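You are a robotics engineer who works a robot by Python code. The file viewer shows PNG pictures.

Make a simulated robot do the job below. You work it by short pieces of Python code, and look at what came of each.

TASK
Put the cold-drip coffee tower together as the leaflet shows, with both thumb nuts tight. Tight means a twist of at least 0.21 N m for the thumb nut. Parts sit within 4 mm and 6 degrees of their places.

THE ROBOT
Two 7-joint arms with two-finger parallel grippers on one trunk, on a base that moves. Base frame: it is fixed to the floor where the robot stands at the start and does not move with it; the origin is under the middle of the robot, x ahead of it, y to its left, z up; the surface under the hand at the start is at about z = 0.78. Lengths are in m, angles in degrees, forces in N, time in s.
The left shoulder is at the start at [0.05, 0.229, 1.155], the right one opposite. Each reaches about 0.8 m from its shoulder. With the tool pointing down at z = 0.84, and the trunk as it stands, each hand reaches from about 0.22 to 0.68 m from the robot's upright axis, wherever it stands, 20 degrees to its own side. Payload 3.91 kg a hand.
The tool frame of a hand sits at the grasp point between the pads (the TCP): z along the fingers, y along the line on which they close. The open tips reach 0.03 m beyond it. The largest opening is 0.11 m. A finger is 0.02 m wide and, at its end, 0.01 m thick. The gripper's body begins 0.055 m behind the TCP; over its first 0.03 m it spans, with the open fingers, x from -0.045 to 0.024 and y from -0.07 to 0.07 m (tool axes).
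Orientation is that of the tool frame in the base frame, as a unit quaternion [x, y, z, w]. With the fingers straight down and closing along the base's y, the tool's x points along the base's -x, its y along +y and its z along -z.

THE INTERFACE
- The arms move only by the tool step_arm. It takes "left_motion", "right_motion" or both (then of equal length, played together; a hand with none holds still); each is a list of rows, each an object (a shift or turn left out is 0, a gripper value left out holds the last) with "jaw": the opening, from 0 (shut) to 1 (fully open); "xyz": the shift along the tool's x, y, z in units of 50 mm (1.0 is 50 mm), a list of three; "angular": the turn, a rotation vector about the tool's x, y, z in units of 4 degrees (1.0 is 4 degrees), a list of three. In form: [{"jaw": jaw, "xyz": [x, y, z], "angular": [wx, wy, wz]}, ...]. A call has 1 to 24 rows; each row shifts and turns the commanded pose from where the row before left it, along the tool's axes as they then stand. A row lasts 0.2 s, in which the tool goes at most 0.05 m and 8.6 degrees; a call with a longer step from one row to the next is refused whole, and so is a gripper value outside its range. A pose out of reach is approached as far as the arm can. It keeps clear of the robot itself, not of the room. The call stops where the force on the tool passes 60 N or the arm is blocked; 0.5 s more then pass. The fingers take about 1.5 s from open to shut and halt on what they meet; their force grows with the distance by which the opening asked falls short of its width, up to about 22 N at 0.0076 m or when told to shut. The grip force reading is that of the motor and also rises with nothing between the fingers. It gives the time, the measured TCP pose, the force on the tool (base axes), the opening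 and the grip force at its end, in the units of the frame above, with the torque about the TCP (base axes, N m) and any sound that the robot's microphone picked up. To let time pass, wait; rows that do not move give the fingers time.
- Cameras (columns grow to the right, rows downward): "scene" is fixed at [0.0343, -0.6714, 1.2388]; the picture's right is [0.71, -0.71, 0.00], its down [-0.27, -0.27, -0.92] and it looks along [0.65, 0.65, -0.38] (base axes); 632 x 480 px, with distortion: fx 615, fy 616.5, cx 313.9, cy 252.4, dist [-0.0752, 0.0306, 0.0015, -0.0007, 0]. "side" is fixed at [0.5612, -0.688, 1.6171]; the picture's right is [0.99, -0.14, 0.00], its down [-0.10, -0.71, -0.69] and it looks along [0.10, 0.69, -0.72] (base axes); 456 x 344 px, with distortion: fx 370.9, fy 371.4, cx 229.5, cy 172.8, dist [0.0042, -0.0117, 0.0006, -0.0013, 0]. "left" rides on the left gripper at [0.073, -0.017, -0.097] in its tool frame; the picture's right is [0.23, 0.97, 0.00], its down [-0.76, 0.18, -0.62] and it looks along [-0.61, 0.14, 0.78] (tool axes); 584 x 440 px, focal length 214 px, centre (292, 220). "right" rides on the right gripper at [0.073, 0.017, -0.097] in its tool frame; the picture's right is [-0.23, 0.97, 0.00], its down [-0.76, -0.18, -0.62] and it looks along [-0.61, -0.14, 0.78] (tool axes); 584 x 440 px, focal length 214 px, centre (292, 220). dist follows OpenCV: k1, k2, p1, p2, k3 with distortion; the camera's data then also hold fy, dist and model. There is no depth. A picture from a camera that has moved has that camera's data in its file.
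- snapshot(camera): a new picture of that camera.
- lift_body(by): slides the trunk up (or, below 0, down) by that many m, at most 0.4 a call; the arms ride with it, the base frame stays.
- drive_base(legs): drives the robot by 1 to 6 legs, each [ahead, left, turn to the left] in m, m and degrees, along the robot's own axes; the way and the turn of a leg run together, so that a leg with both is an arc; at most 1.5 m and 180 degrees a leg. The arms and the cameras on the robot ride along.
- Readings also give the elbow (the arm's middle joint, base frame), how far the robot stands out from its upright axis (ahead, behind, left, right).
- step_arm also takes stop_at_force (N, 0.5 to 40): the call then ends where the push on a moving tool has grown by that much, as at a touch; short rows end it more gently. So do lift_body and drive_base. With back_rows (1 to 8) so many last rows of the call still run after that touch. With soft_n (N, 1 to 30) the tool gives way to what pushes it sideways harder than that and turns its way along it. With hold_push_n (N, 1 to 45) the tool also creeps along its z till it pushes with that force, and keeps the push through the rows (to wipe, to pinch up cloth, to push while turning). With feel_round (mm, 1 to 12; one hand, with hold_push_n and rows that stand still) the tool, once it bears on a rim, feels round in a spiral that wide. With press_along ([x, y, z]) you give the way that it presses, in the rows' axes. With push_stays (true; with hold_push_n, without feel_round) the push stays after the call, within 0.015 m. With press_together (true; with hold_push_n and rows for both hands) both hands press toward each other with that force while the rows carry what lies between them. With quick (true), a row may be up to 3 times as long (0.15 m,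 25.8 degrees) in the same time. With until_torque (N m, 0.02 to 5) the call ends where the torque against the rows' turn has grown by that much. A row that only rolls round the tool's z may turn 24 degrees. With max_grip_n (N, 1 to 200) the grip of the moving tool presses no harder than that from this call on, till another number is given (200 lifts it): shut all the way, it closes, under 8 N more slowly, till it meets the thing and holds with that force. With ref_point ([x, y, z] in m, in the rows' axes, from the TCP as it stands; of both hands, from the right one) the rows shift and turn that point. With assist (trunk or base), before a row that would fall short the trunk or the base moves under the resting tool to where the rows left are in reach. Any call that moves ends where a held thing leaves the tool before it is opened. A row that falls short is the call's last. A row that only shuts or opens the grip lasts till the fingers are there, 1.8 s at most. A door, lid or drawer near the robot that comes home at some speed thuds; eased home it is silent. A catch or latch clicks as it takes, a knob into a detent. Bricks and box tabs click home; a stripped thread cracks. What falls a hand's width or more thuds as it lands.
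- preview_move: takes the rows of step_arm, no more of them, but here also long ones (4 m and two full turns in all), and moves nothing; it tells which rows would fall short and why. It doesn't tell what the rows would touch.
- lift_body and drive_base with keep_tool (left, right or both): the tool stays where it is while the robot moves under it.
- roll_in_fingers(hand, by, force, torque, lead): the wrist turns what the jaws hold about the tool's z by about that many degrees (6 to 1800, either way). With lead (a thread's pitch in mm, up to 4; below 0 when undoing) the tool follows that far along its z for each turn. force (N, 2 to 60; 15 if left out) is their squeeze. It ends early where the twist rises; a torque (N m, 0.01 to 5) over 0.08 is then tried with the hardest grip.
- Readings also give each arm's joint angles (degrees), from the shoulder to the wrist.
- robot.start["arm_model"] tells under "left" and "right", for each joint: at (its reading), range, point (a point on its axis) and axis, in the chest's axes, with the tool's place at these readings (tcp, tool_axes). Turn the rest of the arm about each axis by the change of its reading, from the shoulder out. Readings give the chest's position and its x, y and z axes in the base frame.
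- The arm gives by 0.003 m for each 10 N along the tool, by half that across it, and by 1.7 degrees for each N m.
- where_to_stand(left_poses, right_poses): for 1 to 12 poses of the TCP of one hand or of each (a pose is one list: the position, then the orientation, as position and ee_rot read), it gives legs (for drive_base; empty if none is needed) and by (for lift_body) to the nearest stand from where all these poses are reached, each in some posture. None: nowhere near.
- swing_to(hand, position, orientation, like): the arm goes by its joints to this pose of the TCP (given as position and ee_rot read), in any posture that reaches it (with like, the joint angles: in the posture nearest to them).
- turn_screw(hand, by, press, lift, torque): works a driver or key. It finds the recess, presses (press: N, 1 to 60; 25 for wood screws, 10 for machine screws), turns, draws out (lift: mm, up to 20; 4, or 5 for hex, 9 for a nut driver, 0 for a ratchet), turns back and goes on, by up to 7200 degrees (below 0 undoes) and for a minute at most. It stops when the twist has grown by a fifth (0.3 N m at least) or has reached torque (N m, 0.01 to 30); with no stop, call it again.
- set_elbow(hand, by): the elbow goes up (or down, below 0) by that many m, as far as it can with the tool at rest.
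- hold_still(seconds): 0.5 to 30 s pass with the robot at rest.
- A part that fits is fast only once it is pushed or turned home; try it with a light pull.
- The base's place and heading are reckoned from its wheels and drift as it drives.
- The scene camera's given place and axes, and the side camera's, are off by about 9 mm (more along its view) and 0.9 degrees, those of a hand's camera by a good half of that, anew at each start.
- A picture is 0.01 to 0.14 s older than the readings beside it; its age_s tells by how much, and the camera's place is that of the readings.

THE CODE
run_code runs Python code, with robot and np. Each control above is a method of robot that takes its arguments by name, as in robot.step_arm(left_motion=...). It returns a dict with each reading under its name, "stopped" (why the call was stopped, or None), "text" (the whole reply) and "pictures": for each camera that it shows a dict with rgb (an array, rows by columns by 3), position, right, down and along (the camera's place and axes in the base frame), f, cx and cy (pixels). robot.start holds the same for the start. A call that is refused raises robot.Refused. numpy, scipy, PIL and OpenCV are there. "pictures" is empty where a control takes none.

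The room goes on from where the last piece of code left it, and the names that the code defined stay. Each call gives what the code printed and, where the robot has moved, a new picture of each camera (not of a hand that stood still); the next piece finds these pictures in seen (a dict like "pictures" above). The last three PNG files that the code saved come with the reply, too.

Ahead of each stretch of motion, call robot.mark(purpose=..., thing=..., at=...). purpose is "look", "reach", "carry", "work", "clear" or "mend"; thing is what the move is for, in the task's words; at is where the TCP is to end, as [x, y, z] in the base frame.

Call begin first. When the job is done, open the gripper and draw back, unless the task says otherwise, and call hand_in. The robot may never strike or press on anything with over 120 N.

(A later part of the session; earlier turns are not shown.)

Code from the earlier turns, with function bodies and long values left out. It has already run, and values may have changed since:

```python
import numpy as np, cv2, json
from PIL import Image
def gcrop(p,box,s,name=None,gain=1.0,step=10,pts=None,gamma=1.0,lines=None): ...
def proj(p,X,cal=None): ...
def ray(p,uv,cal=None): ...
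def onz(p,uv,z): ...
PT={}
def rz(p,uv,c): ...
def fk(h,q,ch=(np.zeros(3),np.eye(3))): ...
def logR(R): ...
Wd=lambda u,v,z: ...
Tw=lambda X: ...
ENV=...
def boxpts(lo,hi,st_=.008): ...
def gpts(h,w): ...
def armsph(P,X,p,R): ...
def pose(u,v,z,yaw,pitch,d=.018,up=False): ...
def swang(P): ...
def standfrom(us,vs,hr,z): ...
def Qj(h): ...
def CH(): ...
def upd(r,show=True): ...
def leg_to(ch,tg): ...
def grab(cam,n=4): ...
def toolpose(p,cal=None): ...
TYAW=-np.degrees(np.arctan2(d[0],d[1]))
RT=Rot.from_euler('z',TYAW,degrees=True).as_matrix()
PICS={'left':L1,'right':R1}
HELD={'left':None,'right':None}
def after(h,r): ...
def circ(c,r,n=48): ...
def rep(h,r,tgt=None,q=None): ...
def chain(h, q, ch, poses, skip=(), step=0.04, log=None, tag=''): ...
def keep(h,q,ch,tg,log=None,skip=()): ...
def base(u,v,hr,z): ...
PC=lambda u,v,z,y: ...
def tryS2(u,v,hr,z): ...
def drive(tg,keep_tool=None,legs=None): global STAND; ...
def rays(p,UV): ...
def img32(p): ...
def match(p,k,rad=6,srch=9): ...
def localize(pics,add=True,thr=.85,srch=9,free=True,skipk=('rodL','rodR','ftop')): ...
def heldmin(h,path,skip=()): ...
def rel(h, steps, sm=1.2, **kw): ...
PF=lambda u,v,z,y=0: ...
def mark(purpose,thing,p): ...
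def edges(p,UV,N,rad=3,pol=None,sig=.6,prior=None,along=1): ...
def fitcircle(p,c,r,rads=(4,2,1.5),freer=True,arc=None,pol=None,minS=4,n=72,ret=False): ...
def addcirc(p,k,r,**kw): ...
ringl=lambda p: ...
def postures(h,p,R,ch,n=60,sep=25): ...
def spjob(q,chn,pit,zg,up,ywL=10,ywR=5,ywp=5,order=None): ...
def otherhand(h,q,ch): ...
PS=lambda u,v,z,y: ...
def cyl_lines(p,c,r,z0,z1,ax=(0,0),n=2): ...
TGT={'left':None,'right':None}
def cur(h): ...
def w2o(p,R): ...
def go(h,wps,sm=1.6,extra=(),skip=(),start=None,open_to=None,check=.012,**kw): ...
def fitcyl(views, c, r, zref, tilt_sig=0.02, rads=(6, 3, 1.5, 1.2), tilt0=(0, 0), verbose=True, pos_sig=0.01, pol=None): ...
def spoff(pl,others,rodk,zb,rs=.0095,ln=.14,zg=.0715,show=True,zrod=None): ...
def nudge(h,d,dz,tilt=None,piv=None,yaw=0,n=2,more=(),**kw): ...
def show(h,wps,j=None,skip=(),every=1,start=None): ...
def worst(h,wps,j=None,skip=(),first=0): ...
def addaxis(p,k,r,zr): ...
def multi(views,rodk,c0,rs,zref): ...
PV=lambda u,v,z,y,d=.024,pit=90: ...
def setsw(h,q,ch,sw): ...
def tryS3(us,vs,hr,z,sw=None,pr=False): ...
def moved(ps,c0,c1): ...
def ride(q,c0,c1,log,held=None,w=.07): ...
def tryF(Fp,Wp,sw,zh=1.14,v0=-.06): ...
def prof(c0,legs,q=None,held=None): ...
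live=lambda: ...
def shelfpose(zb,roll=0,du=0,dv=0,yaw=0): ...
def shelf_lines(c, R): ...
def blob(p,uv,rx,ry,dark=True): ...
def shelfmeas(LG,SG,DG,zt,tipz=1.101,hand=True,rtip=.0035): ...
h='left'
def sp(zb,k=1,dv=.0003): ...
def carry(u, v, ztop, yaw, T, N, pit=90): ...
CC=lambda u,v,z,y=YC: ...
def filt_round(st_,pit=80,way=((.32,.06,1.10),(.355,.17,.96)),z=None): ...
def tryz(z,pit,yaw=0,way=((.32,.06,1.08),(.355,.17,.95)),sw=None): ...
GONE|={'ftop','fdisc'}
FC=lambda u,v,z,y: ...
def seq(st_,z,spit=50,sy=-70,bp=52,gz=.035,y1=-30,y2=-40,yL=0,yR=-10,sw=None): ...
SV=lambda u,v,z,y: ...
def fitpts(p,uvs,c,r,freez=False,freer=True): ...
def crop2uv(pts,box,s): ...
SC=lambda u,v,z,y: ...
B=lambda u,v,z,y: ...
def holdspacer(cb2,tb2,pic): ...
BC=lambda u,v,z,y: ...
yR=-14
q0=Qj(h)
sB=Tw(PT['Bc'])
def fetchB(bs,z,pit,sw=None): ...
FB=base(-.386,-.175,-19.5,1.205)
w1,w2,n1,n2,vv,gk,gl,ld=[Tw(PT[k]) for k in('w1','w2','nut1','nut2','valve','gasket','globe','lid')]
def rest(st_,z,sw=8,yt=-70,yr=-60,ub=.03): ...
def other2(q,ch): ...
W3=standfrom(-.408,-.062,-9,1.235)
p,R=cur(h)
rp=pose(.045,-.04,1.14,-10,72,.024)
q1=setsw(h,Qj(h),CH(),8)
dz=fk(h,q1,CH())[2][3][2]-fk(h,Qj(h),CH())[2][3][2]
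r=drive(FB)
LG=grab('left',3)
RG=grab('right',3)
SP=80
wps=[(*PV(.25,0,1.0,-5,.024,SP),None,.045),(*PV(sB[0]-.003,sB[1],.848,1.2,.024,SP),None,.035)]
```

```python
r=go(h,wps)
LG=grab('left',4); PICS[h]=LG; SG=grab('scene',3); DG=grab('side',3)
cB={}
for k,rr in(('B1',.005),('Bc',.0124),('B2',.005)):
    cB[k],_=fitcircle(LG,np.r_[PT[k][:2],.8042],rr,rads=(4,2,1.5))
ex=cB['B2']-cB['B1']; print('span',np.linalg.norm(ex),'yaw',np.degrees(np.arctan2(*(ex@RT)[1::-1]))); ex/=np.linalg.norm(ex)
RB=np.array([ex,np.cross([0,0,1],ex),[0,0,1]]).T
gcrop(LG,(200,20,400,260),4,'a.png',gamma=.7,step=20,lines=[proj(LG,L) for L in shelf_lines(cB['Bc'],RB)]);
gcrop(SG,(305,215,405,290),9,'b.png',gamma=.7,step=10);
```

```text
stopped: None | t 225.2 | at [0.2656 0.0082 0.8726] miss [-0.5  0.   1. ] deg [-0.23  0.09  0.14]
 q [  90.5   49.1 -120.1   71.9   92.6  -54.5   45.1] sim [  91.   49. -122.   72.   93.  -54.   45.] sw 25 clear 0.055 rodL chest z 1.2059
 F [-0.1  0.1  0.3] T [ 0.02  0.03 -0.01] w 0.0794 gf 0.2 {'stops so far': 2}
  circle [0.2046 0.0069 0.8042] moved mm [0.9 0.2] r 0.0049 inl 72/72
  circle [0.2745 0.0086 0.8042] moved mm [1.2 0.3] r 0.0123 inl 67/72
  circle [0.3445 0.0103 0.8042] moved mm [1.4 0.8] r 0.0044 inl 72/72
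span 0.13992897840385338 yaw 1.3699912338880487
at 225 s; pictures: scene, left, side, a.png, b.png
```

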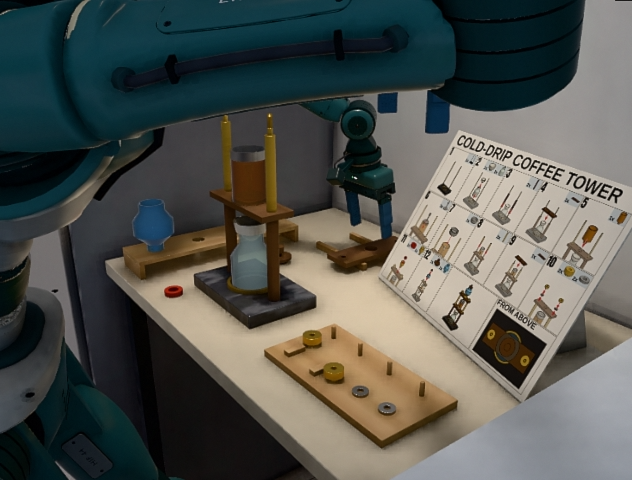

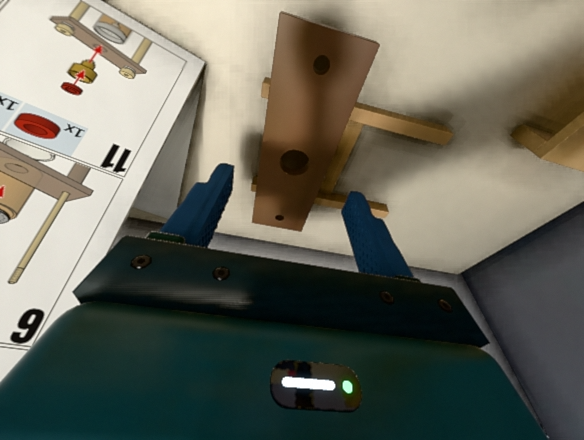

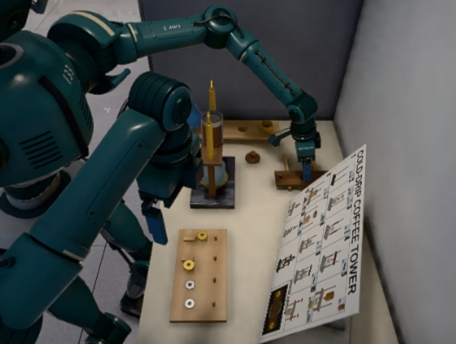

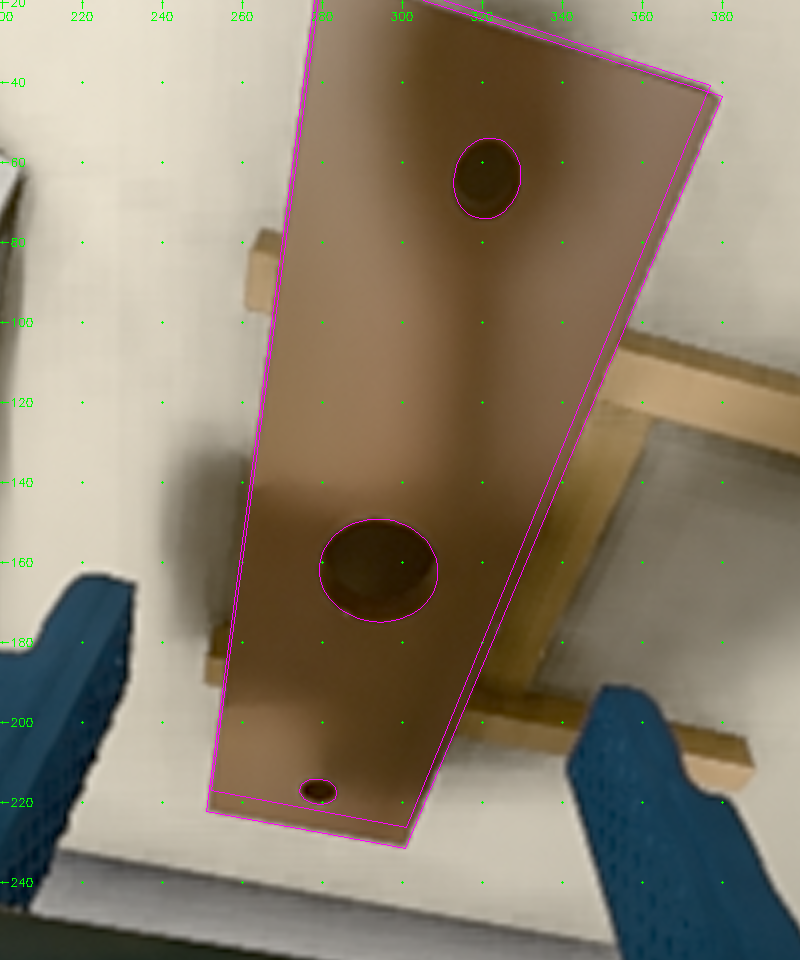

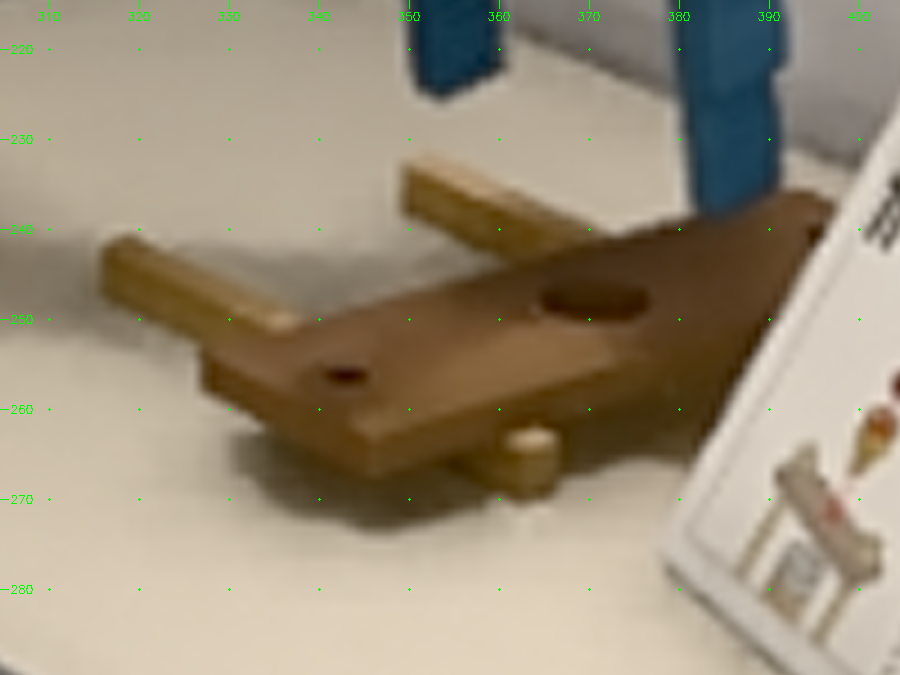

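```python
t,Rt=toolpose(LG); p,R=cur(h); print('pic-cur',np.round((t-p)@RT*1000,2), np.round(np.degrees(logR(Rt@R.T)),2))
g=Tw(cB['Bc']+(p-t)); GB=PV(g[0],g[1],.7998,1.35,.023,SP)
wps=[(*PV(g[0]-.001,g[1],.82,1.35,.023,SP),.074,.018),(*GB,.072,.012)]
w=worst(h,wps,skip=('shelfB',))
r=go(h,wps,extra=[{'jaw':0.0}],skip=('shelfB',),sm=1.3)
LG=grab('left',4); PICS[h]=LG; t,Rt=toolpose(LG)
cB2={}
for k,rr in(('B1',.005),('Bc',.0124),('B2',.005)):
    cB2[k],_=fitcircle(LG,cB[k],rr,rads=(4,2,1.5)); print(np.round((cB2[k]-t)@Rt*1000,2))
gcrop(LG,(200,10,400,280),3.5,'a.png',gamma=.7,step=20,lines=[proj(LG,circ(cB2[k],rr)) for k,rr in(('B1',.005),('Bc',.0124),('B2',.005))]);
```

```text
pic-cur [ 0.37 -0.49  0.74] [-0.14 -0.02  0.04]
5 rows {'arm': (0.033, 'rodL', 5), 'body': (0.025, 'leaflet', 5), 'fing': (0.011, 'table', 5), 'joint': (26.804, 'j3', 1), 'ik': (-0.0, '', 5), 'other': (0.342, '', 1)} end q [  83   45 -120   64   94  -49   43]
stopped: None | t 227.5 | at [0.27   0.0089 0.8222] miss [-0.1 -0.1 -0.2] deg [ 0.21 -0.08 -0.  ]
 q [  84.5   44.8 -121.5   64.7   94.5  -49.1   42.9] sim [  83.   45. -120.   64.   94.  -49.   43.] sw 29 clear 0.032 rodL chest z 1.2034
 F [ 0.  -0.3 -0.1] T [-0.01 -0.01  0.03] w 0.057 gf 22.1 {'stops so far': 2}
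  circle [0.2038 0.0065 0.8042] moved mm [-0.8 -0.5] r 0.0050 inl 69/72
[69.01 -0.11  6.76]
  circle [0.274  0.0079 0.8042] moved mm [-0.5 -0.8] r 0.0124 inl 64/72
[-0.19 -0.44 19.01]
  circle [0.3442 0.0095 0.8042] moved mm [-0.2 -0.8] r 0.0044 inl 72/72
[-69.35  -0.55  31.25]
at 228 s; pictures: scene, left, side, a.png
```

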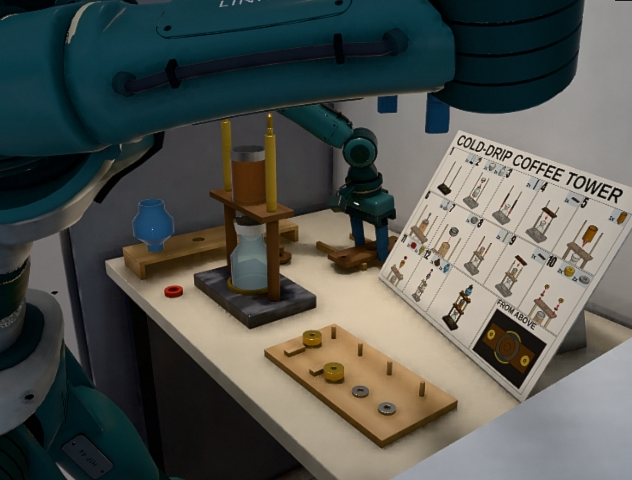

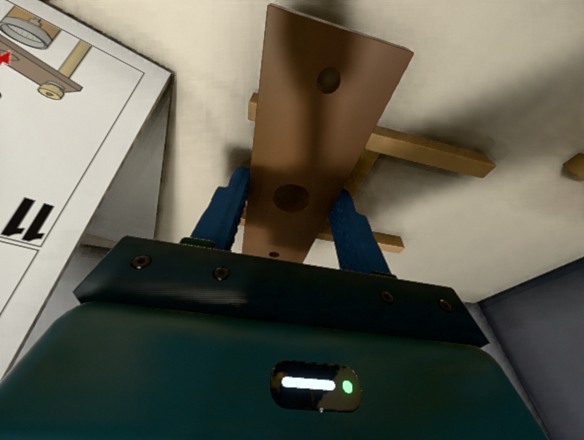

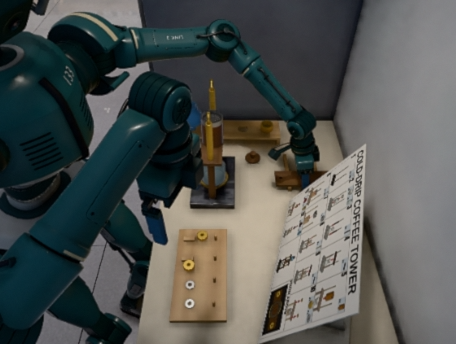

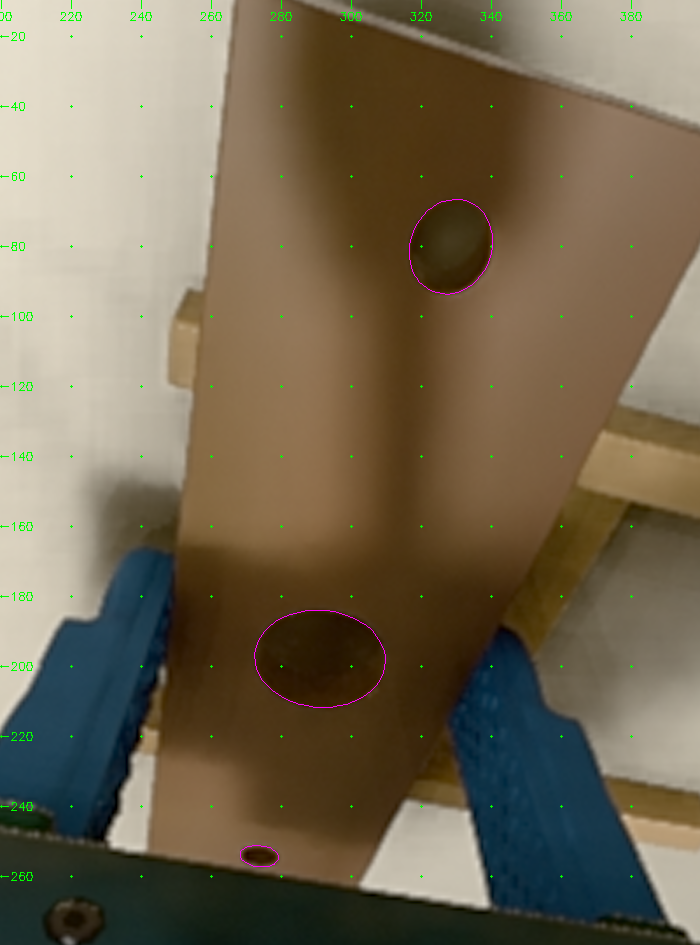

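```python
SH={'hL':(cB2['B1']-t)@Rt,'hR':(cB2['B2']-t)@Rt,'n':Rt.T@np.array([0,0,1.])}; SHC=(cB2['Bc']-t)@Rt
ex=cB2['B2']-cB2['B1']; ex/=np.linalg.norm(ex); RB=np.array([ex,np.cross([0,0,1],ex),[0,0,1]]).T
HELD[h]=(boxpts((-.087,-.029,-.0095),(.087,.029,0))@RB.T+cB2['Bc']-t)@Rt
ENV.pop('shelfB',None); GONE|={'B1','Bc','B2'}
p,R=cur(h); Fc=CH()
tgt=shelfpose(1.135,0,.035,-.012,18); back=moved(tgt,W3,Fc); print(Tw(back[0]),np.round(back[1][:,2]@RT,2))
wps=[(p+RT@np.array([-.002,0,.025]),R,None,.018),(*PV(.245,.005,.97,-12,.023,SP),None,.045),(*back,None,.04)]
w=worst(h,wps,first=2)
if w['arm']>.025 and w['held']>.015:
    mark('carry','upper shelf',shelfpose(1.072)[0])
    r=go(h,wps)
    c1=(CH()[0]+[0,0,W3[0][2]-CH()[0][2]],CH()[1]); prof(c1,[leg_to(c1,W3)],held=HELD[h])
```

```text
[ 0.1817 -0.0032  1.1301] [ 0.03 -0.17 -0.98]
16 rows {'arm': (0.031, 'partition', 14), 'body': (0.026, 'leaflet', 1), 'joint': (25.282, 'j3', 2), 'ik': (-0.0, '', 16), 'other': (0.289, '', 16), 'fing': (0.04, 'leaflet', 3), 'held': (0.04, 'leaflet', 7)} end q [ 120   63 -109   92  109  -89  -36]
stopped: None | t 231.1 | at [ 0.1821 -0.0025  1.1312] miss [0.4 0.7 1.1] deg [ 0.07 -0.1  -0.25]
 q [ 118.8   63.4 -108.2   91.5  108.4  -89.2  -35.9] sim [ 120.   63. -109.   92.  109.  -89.  -36.] sw 3 clear 0.032 partition chest z 1.2058
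 F [ 0.2  0.  -0.9] T [ 0.03 -0.    0.02] w 0.057 gf 22.0 {'stops so far': 2}
[[-0.0776, -0.1283, 10.44]] arm [38, 44, 52, 60, 70, 80] hand [115, 90, 65, 43, 31, 31] elbow [-0.228  0.182  1.305] tcp [ 0.035 -0.008  1.161]
at 231 s; pictures: scene, left, side
```

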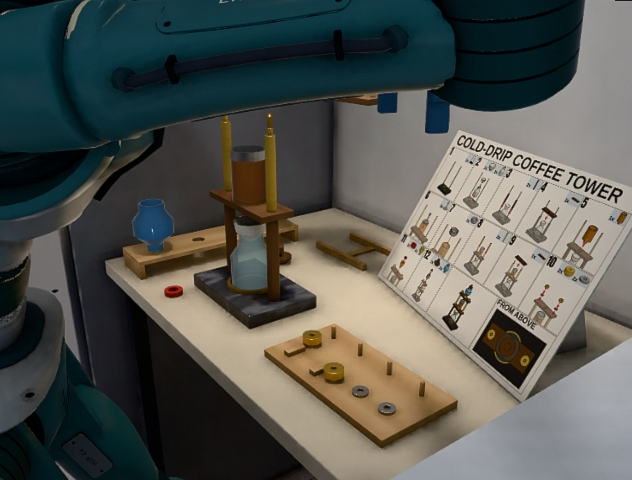

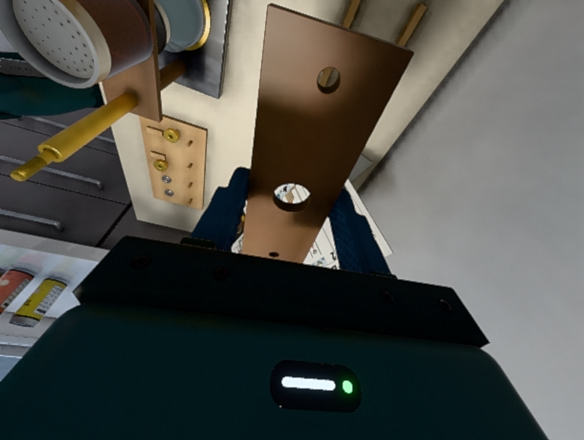

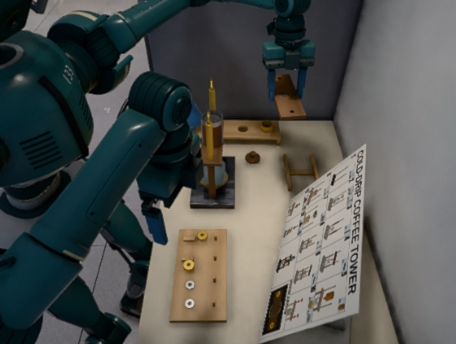

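```python
r=robot.lift_body(by=.032); upd(r,False); after(h,r); TGT[h]=None; print(r['stopped'],Tw(CH()[0]),Tw(cur(h)[0]))
r=drive(W3); TGT['left']=None
LG=grab('left',3); RG=grab('right',3); _=localize([LG,RG]); PICS['left']=LG; PICS['right']=RG
print(Tw(CH()[0]),np.degrees(logR(CH()[1]))[2]-TYAW,Tw(cur(h)[0]))
gcrop(LG,(130,0,400,200),4,'a.png',gamma=.7,step=0,lines=[proj(LG,L) for k in('rodL','rodR') for L in cyl_lines(LG,PT[k],.0078,.96,1.071)]+[proj(LG,circ(PT[k],.0035)) for k in('rodL','rodR')]+[proj(LG,circ(Wd(0.001,0,1.039),.0285))]);
```

```text
None [-0.3864 -0.1746  1.2354] [ 0.1825 -0.0027  1.162 ]
legs [[-0.0776, -0.129, 10.44]]
stopped: None base [-0.4941 -0.2802  1.2363] hr -9.3 {'stops so far': 2}
  left [ 0.0362 -0.0106  1.1616] [ 119.4   63.2 -108.8   91.4  108.7  -89.2  -35.9] clear 0.083 partition w 0.057
  right [-0.1044 -0.4294  1.2022] [  97.2   26.7  -69.7  101.5  -78.3  111.5 -101.8] clear 0.156 self w 0.1099
rejected [('tFL', [-1.7, 0.2]), ('bFR', [-3.8, -0.6]), ('lid', [-8.8, 8.6]), ('bFR', [0.7, 1.9])]
used 10 ['nut1', 'tFR', 'nut1', 'nut2', 'w1', 'w2', 'tFR', 'tBR', 'tBL', 'bBR'] rms 0.37 shift at tower mm [2.1 2.8 0. ] deg -0.04 pic err [array([ 0.1, -0.5,  0.3]), array([-0.1,  0.5, -0.2])]
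[-0.4922 -0.277   1.2363] -9.378751068460888 [ 0.0384 -0.0081  1.1618]
Traceback (most recent call last):
  File "code137", line 5, in <module>
    gcrop(LG,(130,0,400,200),4,'a.png',gamma=.7,step=0,lines=[proj(LG,L) for k in('rodL','rodR') for L in cyl_lines(LG,PT[k],.0078,.96,1.071)]+[proj(LG,circ(PT[k],.0035)) for k in('rodL','rodR')]+[proj(LG,circ(Wd(0.001,0,1.039),.0285))]);
    ~~~~~^^^^^^^^^^^^^^^^^^^^^^^^^^^^^^^^^^^^^^^^^^^^^^^^^^^^^^^^^^^^^^^^^^^^^^^^^^^^^^^^^^^^^^^^^^^^^^^^^^^^^^^^^^^^^^^^^^^^^^^^^^^^^^^^^^^^^^^^^^^^^^^^^^^^^^^^^^^^^^^^^^^^^^^^^^^^^^^^^^^^^^^^^^^^^^^^^^^^^^^^^^^^^^^^^^^^^^^^^^^^^^^^^^^^
  File "code3", line 22, in gcrop
    for L in lines: cv2.polylines(im,[np.int32([T(*q) for q in L])],False,(255,0,255),1)
                                                ~^^^^
  File "code3", line 11, in <lambda>
    T=lambda u,v:(int(round((u-x0+.5)*s-.5)),int(round((v-y0+.5)*s-.5)))
                      ~~~~~^^^^^^^^^^^^^^^^
ValueError: cannot convert float NaN to integer
at 234 s; pictures: scene, right, left, side
```

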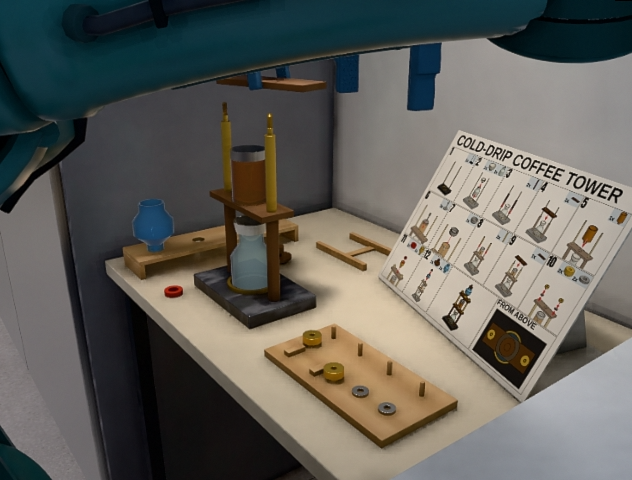

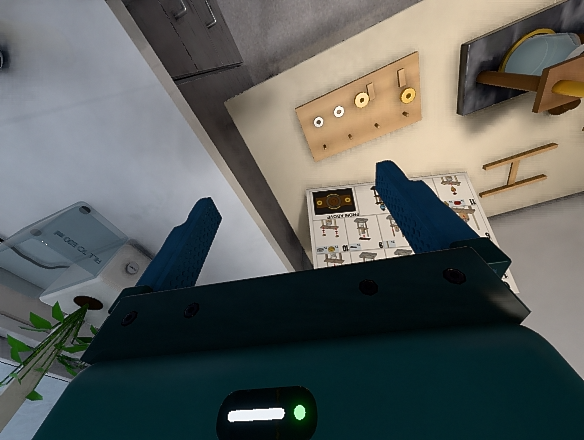

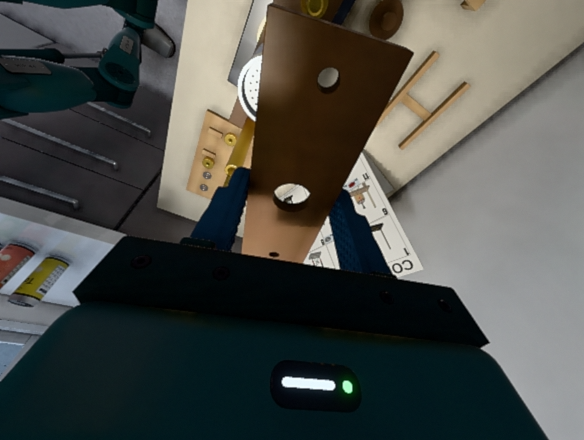

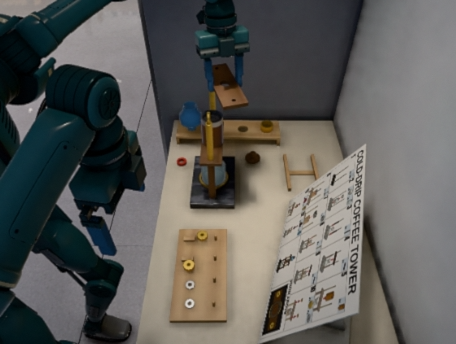

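```python
wps=[(*shelfpose(1.122,0,.003,-.001,1.5),None,.02),(*shelfpose(1.106),None,.01)]
w=worst(h,wps)
r=go(h,wps,sm=1.3)
LG=grab('left',4); PICS[h]=LG; SG=grab('scene',6); DG=grab('side',8); t,Rt=toolpose(LG)
hL=t+Rt@SH['hL']; hR=t+Rt@SH['hR']; print(Tw(hL),Tw(hR))
u0,v0=proj(LG,hL).astype(int)
gcrop(LG,(u0-25,v0-25,u0+25,v0+25),14,'a.png',gamma=.6,step=0,lines=[proj(LG,circ(hL,.005)),proj(LG,circ(PT['rodL'],.0035))])
gcrop(SG,(200,80,300,140),10,'b.png',gamma=.6,step=10)
gcrop(DG,(185,60,240,130),12,'c.png',gamma=.6,step=10);
```

```text
6 rows {'arm': (0.059, 'partition', 6), 'body': (0.086, 'rodL', 6), 'fing': (0.046, 'rodR', 1), 'joint': (24.508, 'j6', 3), 'ik': (-0.0, '', 6), 'other': (0.286, '', 2), 'held': (0.003, 'rodL', 6)} end q [ 118   70 -109  100  108  -89  -52]
stopped: None | t 235.6 | at [-0.0005  0.0043  1.1342] miss [-0.8  0.8  1.5] deg [-0.19  0.01 -0.02]
 q [ 116.8   70.5 -107.7   99.5  107.8  -89.7  -51.9] sim [ 118.   70. -109.  100.  108.  -89.  -52.] sw 1 clear 0.059 partition chest z 1.2351
 F [ 0.5  0.5 -0.6] T [ 0.01 -0.02  0.01] w 0.057 gf 21.9 {'stops so far': 2}
[-0.0002  0.071   1.1157] [-0.0003 -0.0695  1.1163]
at 236 s; pictures: scene, left, side, a.png, b.png, c.png
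```

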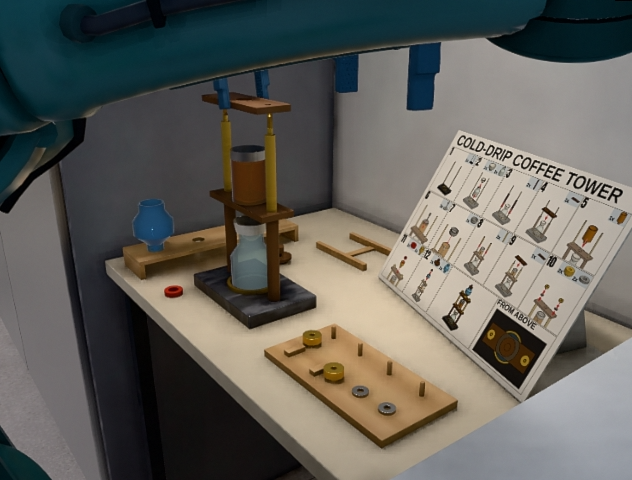

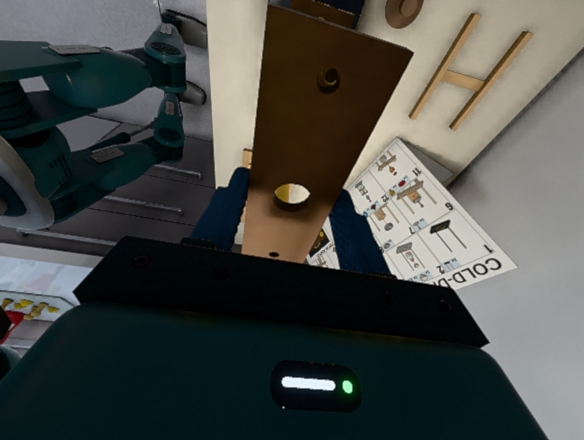

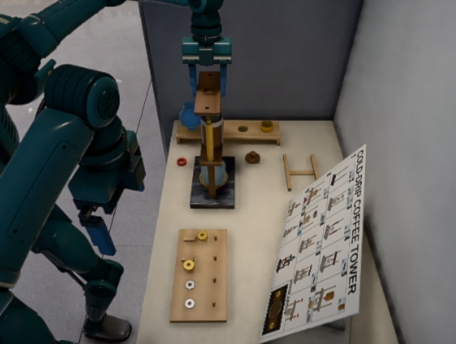

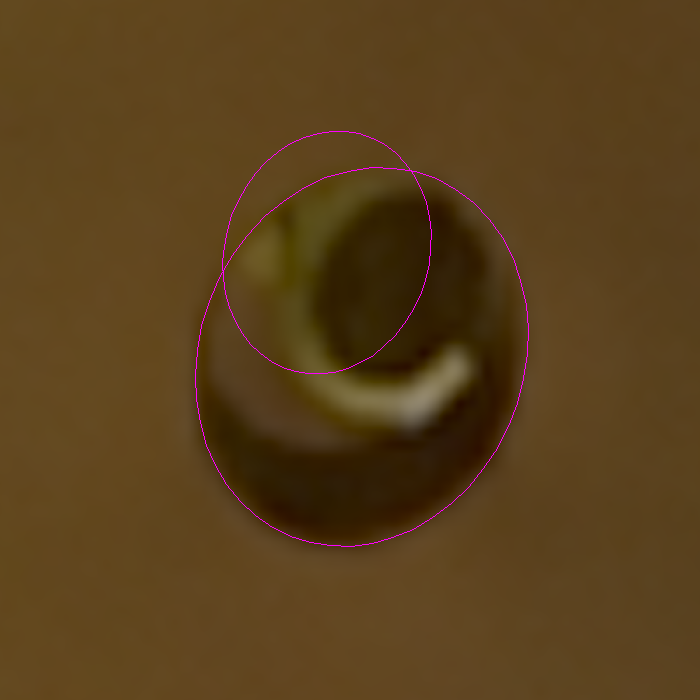

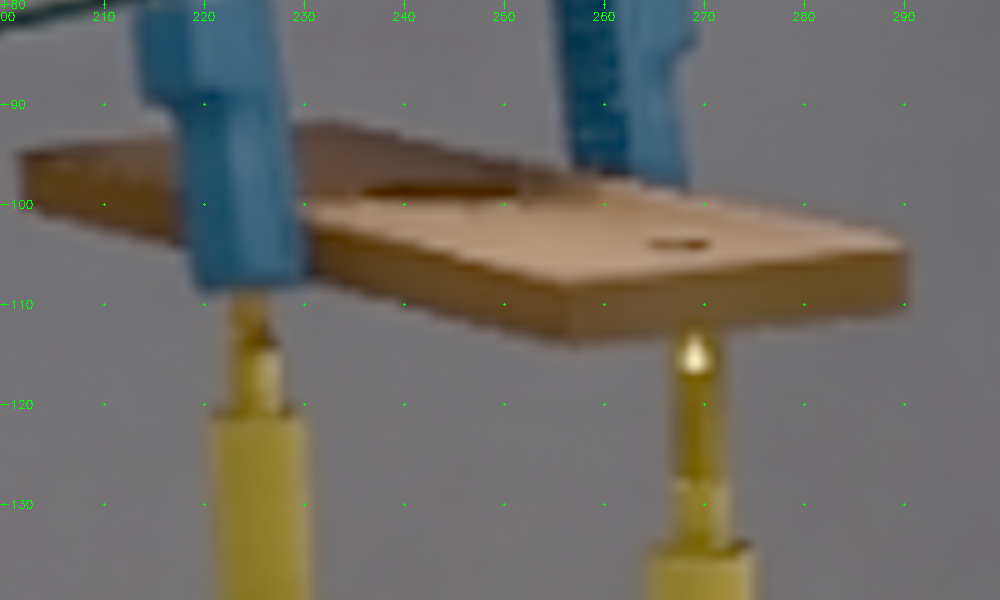

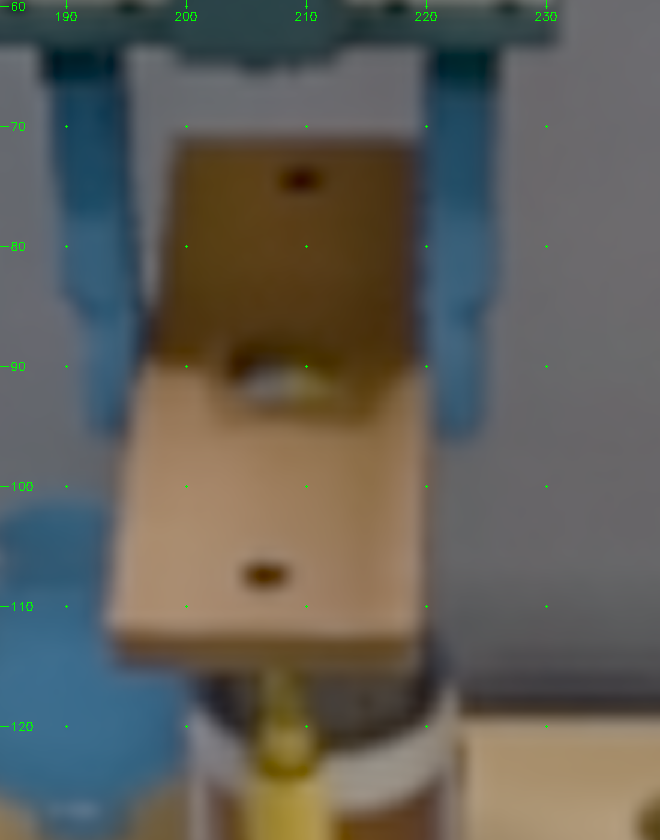

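```python
box=(u0-25,v0-25,u0+25,v0+25)
# dark flat of the rod's tip
c0=onz(LG,np.array(crop2uv([(400,287)],box,14)[0]),1.101)
ct,rt=fitcircle(LG,c0,.0027,rads=(1.5,1.2),pol=(1,1,.5),arc=(110,330),freer=True)
print('flat centre by eye',Tw(c0),'L needs',np.round((c0-hL)@RT*1000,2)[:2],np.round((ct-hL)@RT*1000,2)[:2])
gcrop(LG,box,14,'a.png',gamma=.6,step=0,lines=[proj(LG,circ(hL,.005)),proj(LG,circ(ct,rt)),proj(LG,circ(ct-[0,0,.001],.0038))])
for p_,k,rx,ry,zr,rr in((DG,'rodR',3.5,2.4,(1.0,1.065),.0078),(DG,'rodL',3,1.8,None,0),(SG,'rodR',5,1.6,(1.074,1.095),.0039),(SG,'rodR',5,1.6,(1.0,1.065),.0078)):
    rod=PT[k]
    if zr: rod,_,_=fitcyl([(p_,[zr])],PT[k],rr,1.09,tilt_sig=.001,verbose=False,pos_sig=.001)
    hh=hL if k=='rodL' else hR
    uv=blob(p_,proj(p_,hh),rx,ry); o,dd=ray(p_,uv); n=np.array([dd[1],-dd[0]])/np.linalg.norm(dd[:2])
    print(p_['cam'],k,'normal',np.round((np.r_[n,0]@RT)[:2],2),'needs %.2f'%((rod[:2]-o[:2])@n*1000),'(model rod %.2f)'%((PT[k][:2]-o[:2])@n*1000),'z at rod %.4f'%rz(p_,uv,rod)[1])
```

```text
circle [0.0026 0.0698 1.101 ] moved mm [-0.1 -0.2] r 0.0028 inl 72/72
flat centre by eye [0.0027 0.0699 1.101 ] L needs [ 2.94 -1.04] [ 2.83 -1.22]
side rodR normal [1.   0.09] needs 2.24 (model rod 2.29) z at rod 1.1154
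side rodL normal [1.   0.08] needs 3.30 (model rod 3.30) z at rod 1.1147
scene rodR normal [ 0.86 -0.52] needs 1.59 (model rod 1.57) z at rod 1.1155
scene rodR normal [ 0.86 -0.52] needs 1.36 (model rod 1.57) z at rod 1.1155
at 236 s; pictures: a.png
```

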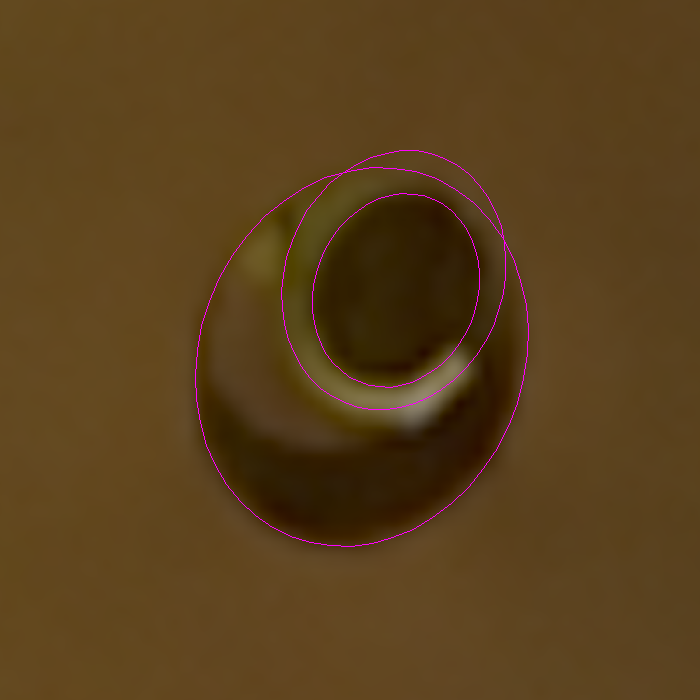

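```python
r=nudge(h,[.0022,-.0007],-.003,yaw=-.35,piv=t+Rt@SHC,n=1)
LG=grab('left',4); PICS[h]=LG; SG=grab('scene',6); DG=grab('side',8); t,Rt=toolpose(LG)
hL=t+Rt@SH['hL']; hR=t+Rt@SH['hR']; print(Tw(hL),Tw(hR))
ct,rt=fitcircle(LG,ct,.0028,rads=(3,1.5,1.2),pol=(1,1,.5),freer=True); print('L needs',np.round((ct-hL)@RT*1000,2)[:2])
gcrop(LG,box,14,'a.png',gamma=.6,step=0,lines=[proj(LG,circ(hL,.005)),proj(LG,circ(ct,rt))])
def holes():
  for p_,k,rx,ry,zr,rr in((DG,'rodR',3.5,2.4,(1.0,1.065),.0078),(DG,'rodL',3,1.8,None,0),(SG,'rodR',5,1.6,(1.074,1.095),.0039)):
    rod=PT[k]
    if zr: rod,_,_=fitcyl([(p_,[zr])],PT[k],rr,1.09,tilt_sig=.001,verbose=False,pos_sig=.001)
    hh=hL if k=='rodL' else hR
    uv=blob(p_,proj(p_,np.r_[PT[k][:2],hh[2]]),rx,ry); o,dd=ray(p_,uv); n=np.array([dd[1],-dd[0]])/np.linalg.norm(dd[:2])
    print(p_['cam'],k,'normal',np.round((np.r_[n,0]@RT)[:2],2),'needs %.2f'%((rod[:2]-o[:2])@n*1000),'z at rod %.4f'%rz(p_,uv,rod)[1])
holes()
gcrop(SG,(240,90,300,140),14,'b.png',gamma=.6,step=10);
```

```text
stopped: None | t 236.3 | at [0.0008 0.0021 1.1304] miss [-1.4 -1.   0.2] deg [-0.1  -0.05  0.31]
 q [ 116.4   70.1 -107.7   99.3  107.7  -89.2  -51.9] sim [ 116.   70. -108.   99.  108.  -89.  -52.] sw 2 clear 0.060 partition chest z 1.2351
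 F [ 0.3  0.  -1. ] T [-0.    0.03  0.  ] w 0.057 gf 22.0 {'stops so far': 2}
[0.0014 0.0687 1.1107] [ 0.0013 -0.0718  1.1111]
  circle [0.0023 0.0695 1.101 ] moved mm [-0.3 -0.2] r 0.0028 inl 50/72
L needs [0.93 0.84]
side rodR normal [1.   0.09] needs 0.60 z at rod 1.1120
side rodL normal [1.   0.08] needs 1.66 z at rod 1.1114
scene rodR normal [ 0.85 -0.52] needs -0.27 z at rod 1.1127
at 236 s; pictures: scene, side, a.png, b.png
```

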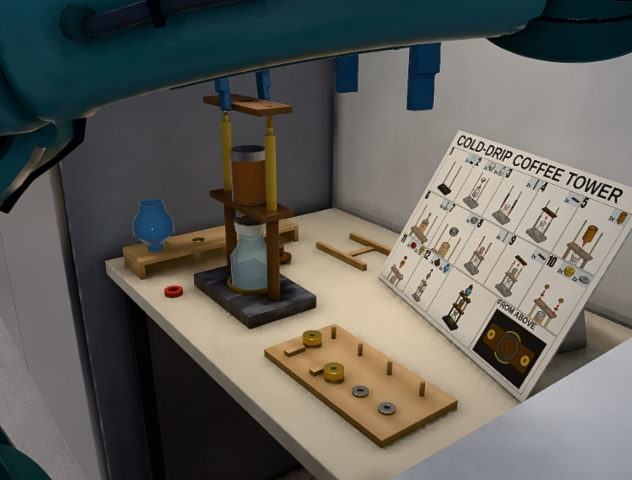

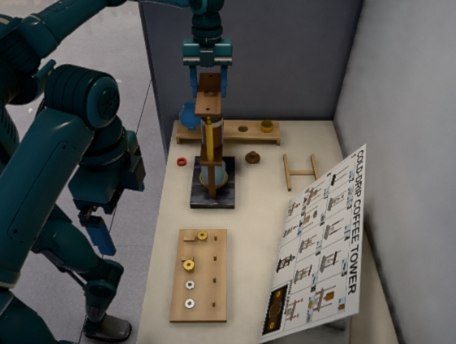

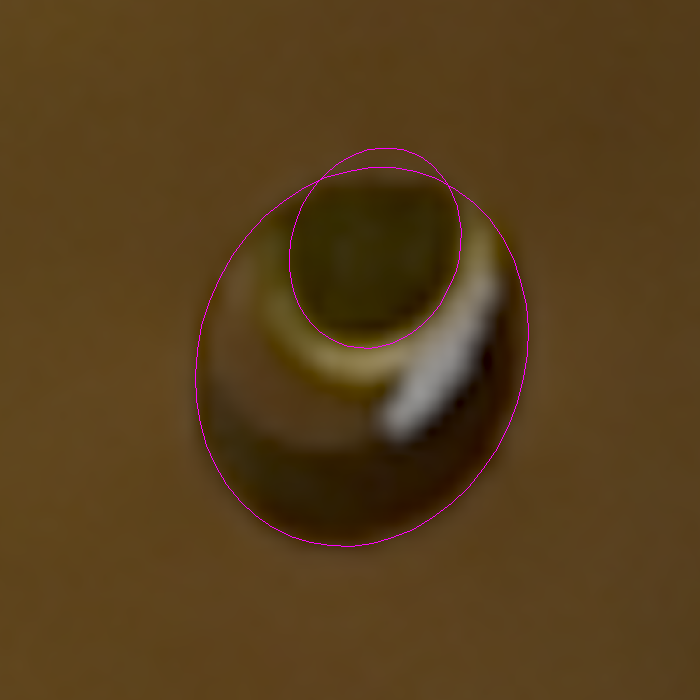

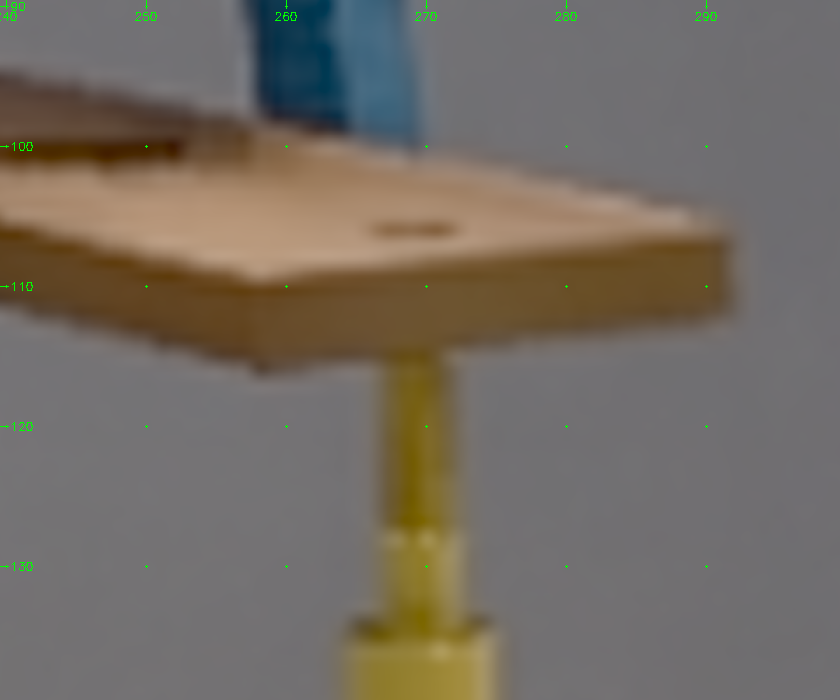

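```python
r=nudge(h,[0,.0001],-.002,n=1,more=[(-.034,.005)],stop_at_force=4)
LG=grab('left',4); PICS[h]=LG; SG=grab('scene',6); DG=grab('side',4); t,Rt=toolpose(LG)
hL=t+Rt@SH['hL']; hR=t+Rt@SH['hR']; print(Tw(hL),Tw(hR))
gcrop(SG,(200,90,300,160),9,'b.png',gamma=.6,step=10);
gcrop(LG,(u0-30,v0-25,u0+40,v0+45),11,'a.png',gamma=.6,step=0,lines=[proj(LG,circ(hL,.005))]);
```

```text
stopped: stopped in row 8 (left hand): the force on the tool changed by as much as was asked; the commanded pose now lies on the row's line, as far along as the tool got | t 238.4 | at [0.0013 0.0026 1.1073] miss [-0.4 -0.2 13. ] deg [-0.4  -0.06 -0.18]
 q [ 113.4   71.  -108.1  100.3  106.1  -86.1  -52.7] sim [ 113.   71. -110.  100.  106.  -84.  -53.] sw 3 clear 0.058 partition chest z 1.2351
 F [-0.2  0.6 -0.9] T [0.01 0.   0.  ] w 0.057 gf 21.5 {'stops so far': 2, 'stopped in row 8 (left hand)': "the force on the tool changed by as much as was asked; the commanded pose now lies on the row's line, as far along as the tool got"}
[0.0022 0.0694 1.0881] [ 0.0013 -0.0711  1.0894]
at 238 s; pictures: scene, left, side, b.png, a.png
```

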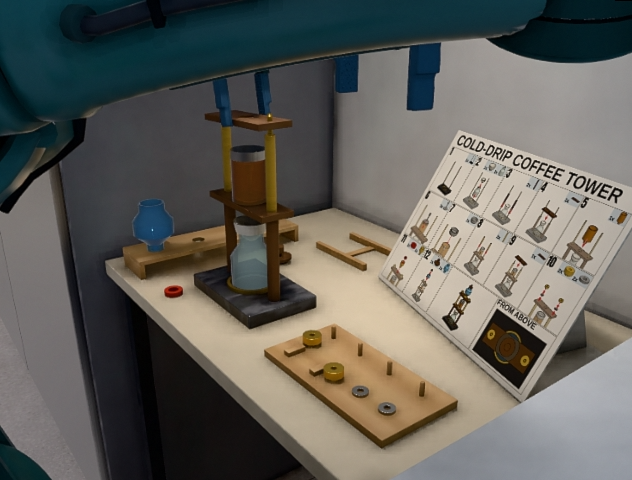

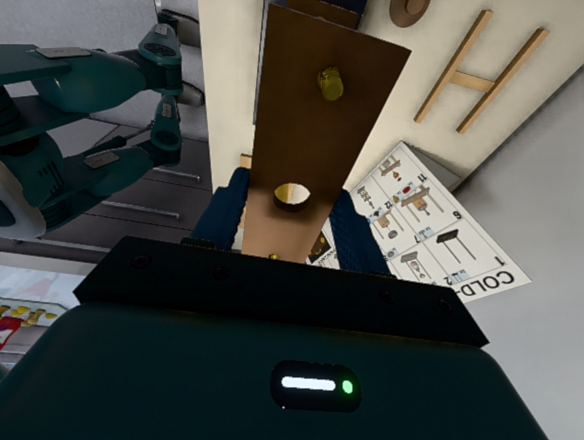

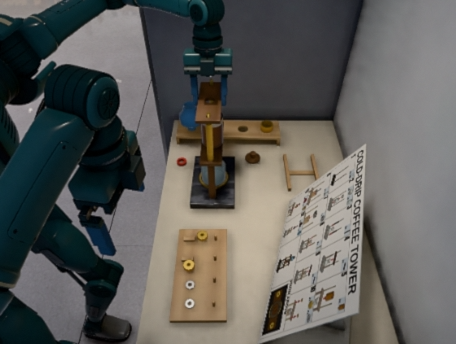

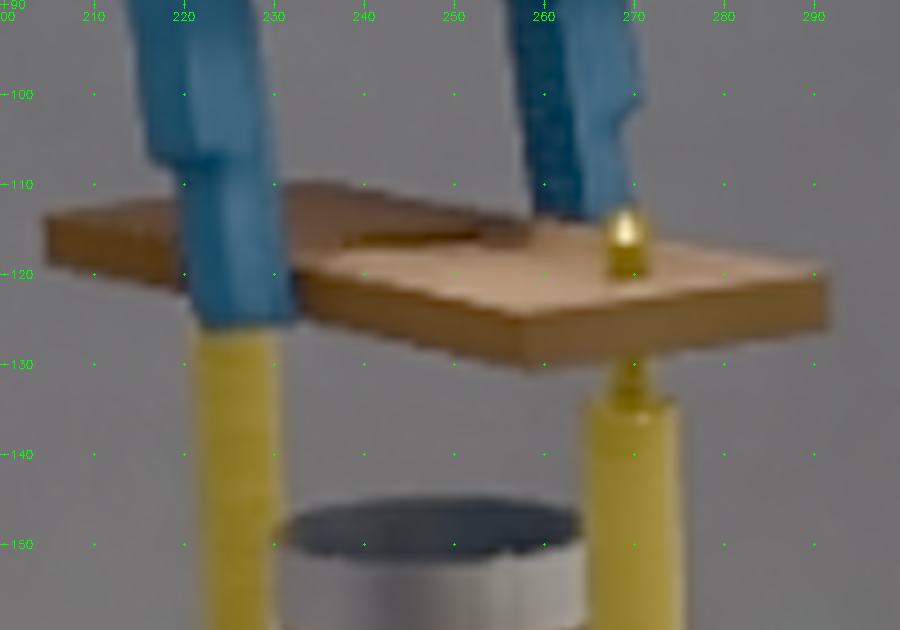

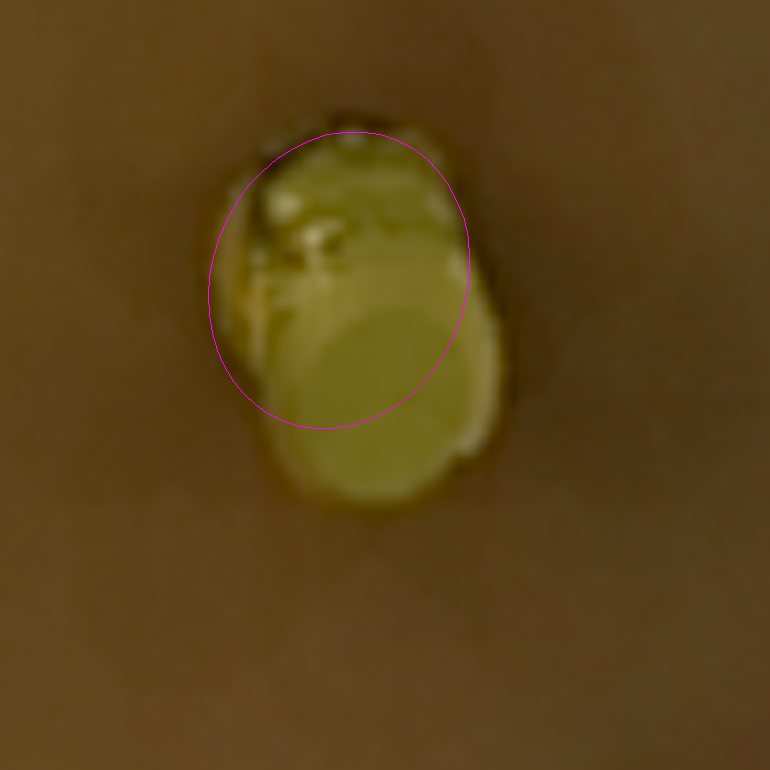

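```python
box=(u0-30,v0-25,u0+40,v0+45); LG=grab('left',8); t,Rt=toolpose(LG); hL=t+Rt@SH['hL']; hR=t+Rt@SH['hR']
c0=onz(LG,np.array(crop2uv([(385,402)],box,11)[0]),1.101)
ct,rt=fitcircle(LG,c0,.0028,rads=(1.2,1.2),freer=True,minS=1.5); print('L needs',np.round((c0-hL)@RT*1000,2)[:2],np.round((ct-hL)@RT*1000,2)[:2])
for k,c_,rr in(('centre',t+Rt@SHC,.0124),):
    cc_,_=fitcircle(LG,c_,rr,rads=(2,1.2),minS=2); print(k,np.round((cc_-c_)@RT*1000,2))
im=gcrop(LG,box,11,None,gamma=.6,gain=2.2,step=0,lines=[proj(LG,circ(hL,.005)),proj(LG,circ(ct,rt)),proj(LG,circ(np.r_[ct[:2],hL[2]],.0035))]); Image.fromarray(im).save('a.png')
u1,v1=proj(LG,hR).astype(int)
gcrop(LG,(u1-20,v1-12,u1+20,v1+12),22,'b.png',gamma=.7,step=0,lines=[proj(LG,circ(hR,.005))])
gcrop(DG,(190,85,230,135),16,'c.png',gamma=.7,step=5,lines=[proj(DG,circ(hR,.005)),proj(DG,circ(hL,.005))])
# shelf edges against the spacers in the scene picture
I=SG['f32']; print('corners',[np.round(proj(SG,hR+RT@np.array([s*.0288,-.0168,-.004])),2) for s in(-1,1)])
```

```text
circle [0.003  0.0694 1.101 ] moved mm [ 0.1 -0.1] r 0.0030 inl 68/72
L needs [0.69 0.18] [0.76 0.05]
  circle [ 0.0018 -0.0006  1.0888] moved mm [0.2 0.2] r 0.0130 inl 59/72
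centre [0.21 0.25 0.  ]
corners [array([259.35, 128.73]), array([293.24, 124.49])]
at 238 s; pictures: a.png, b.png, c.png
```

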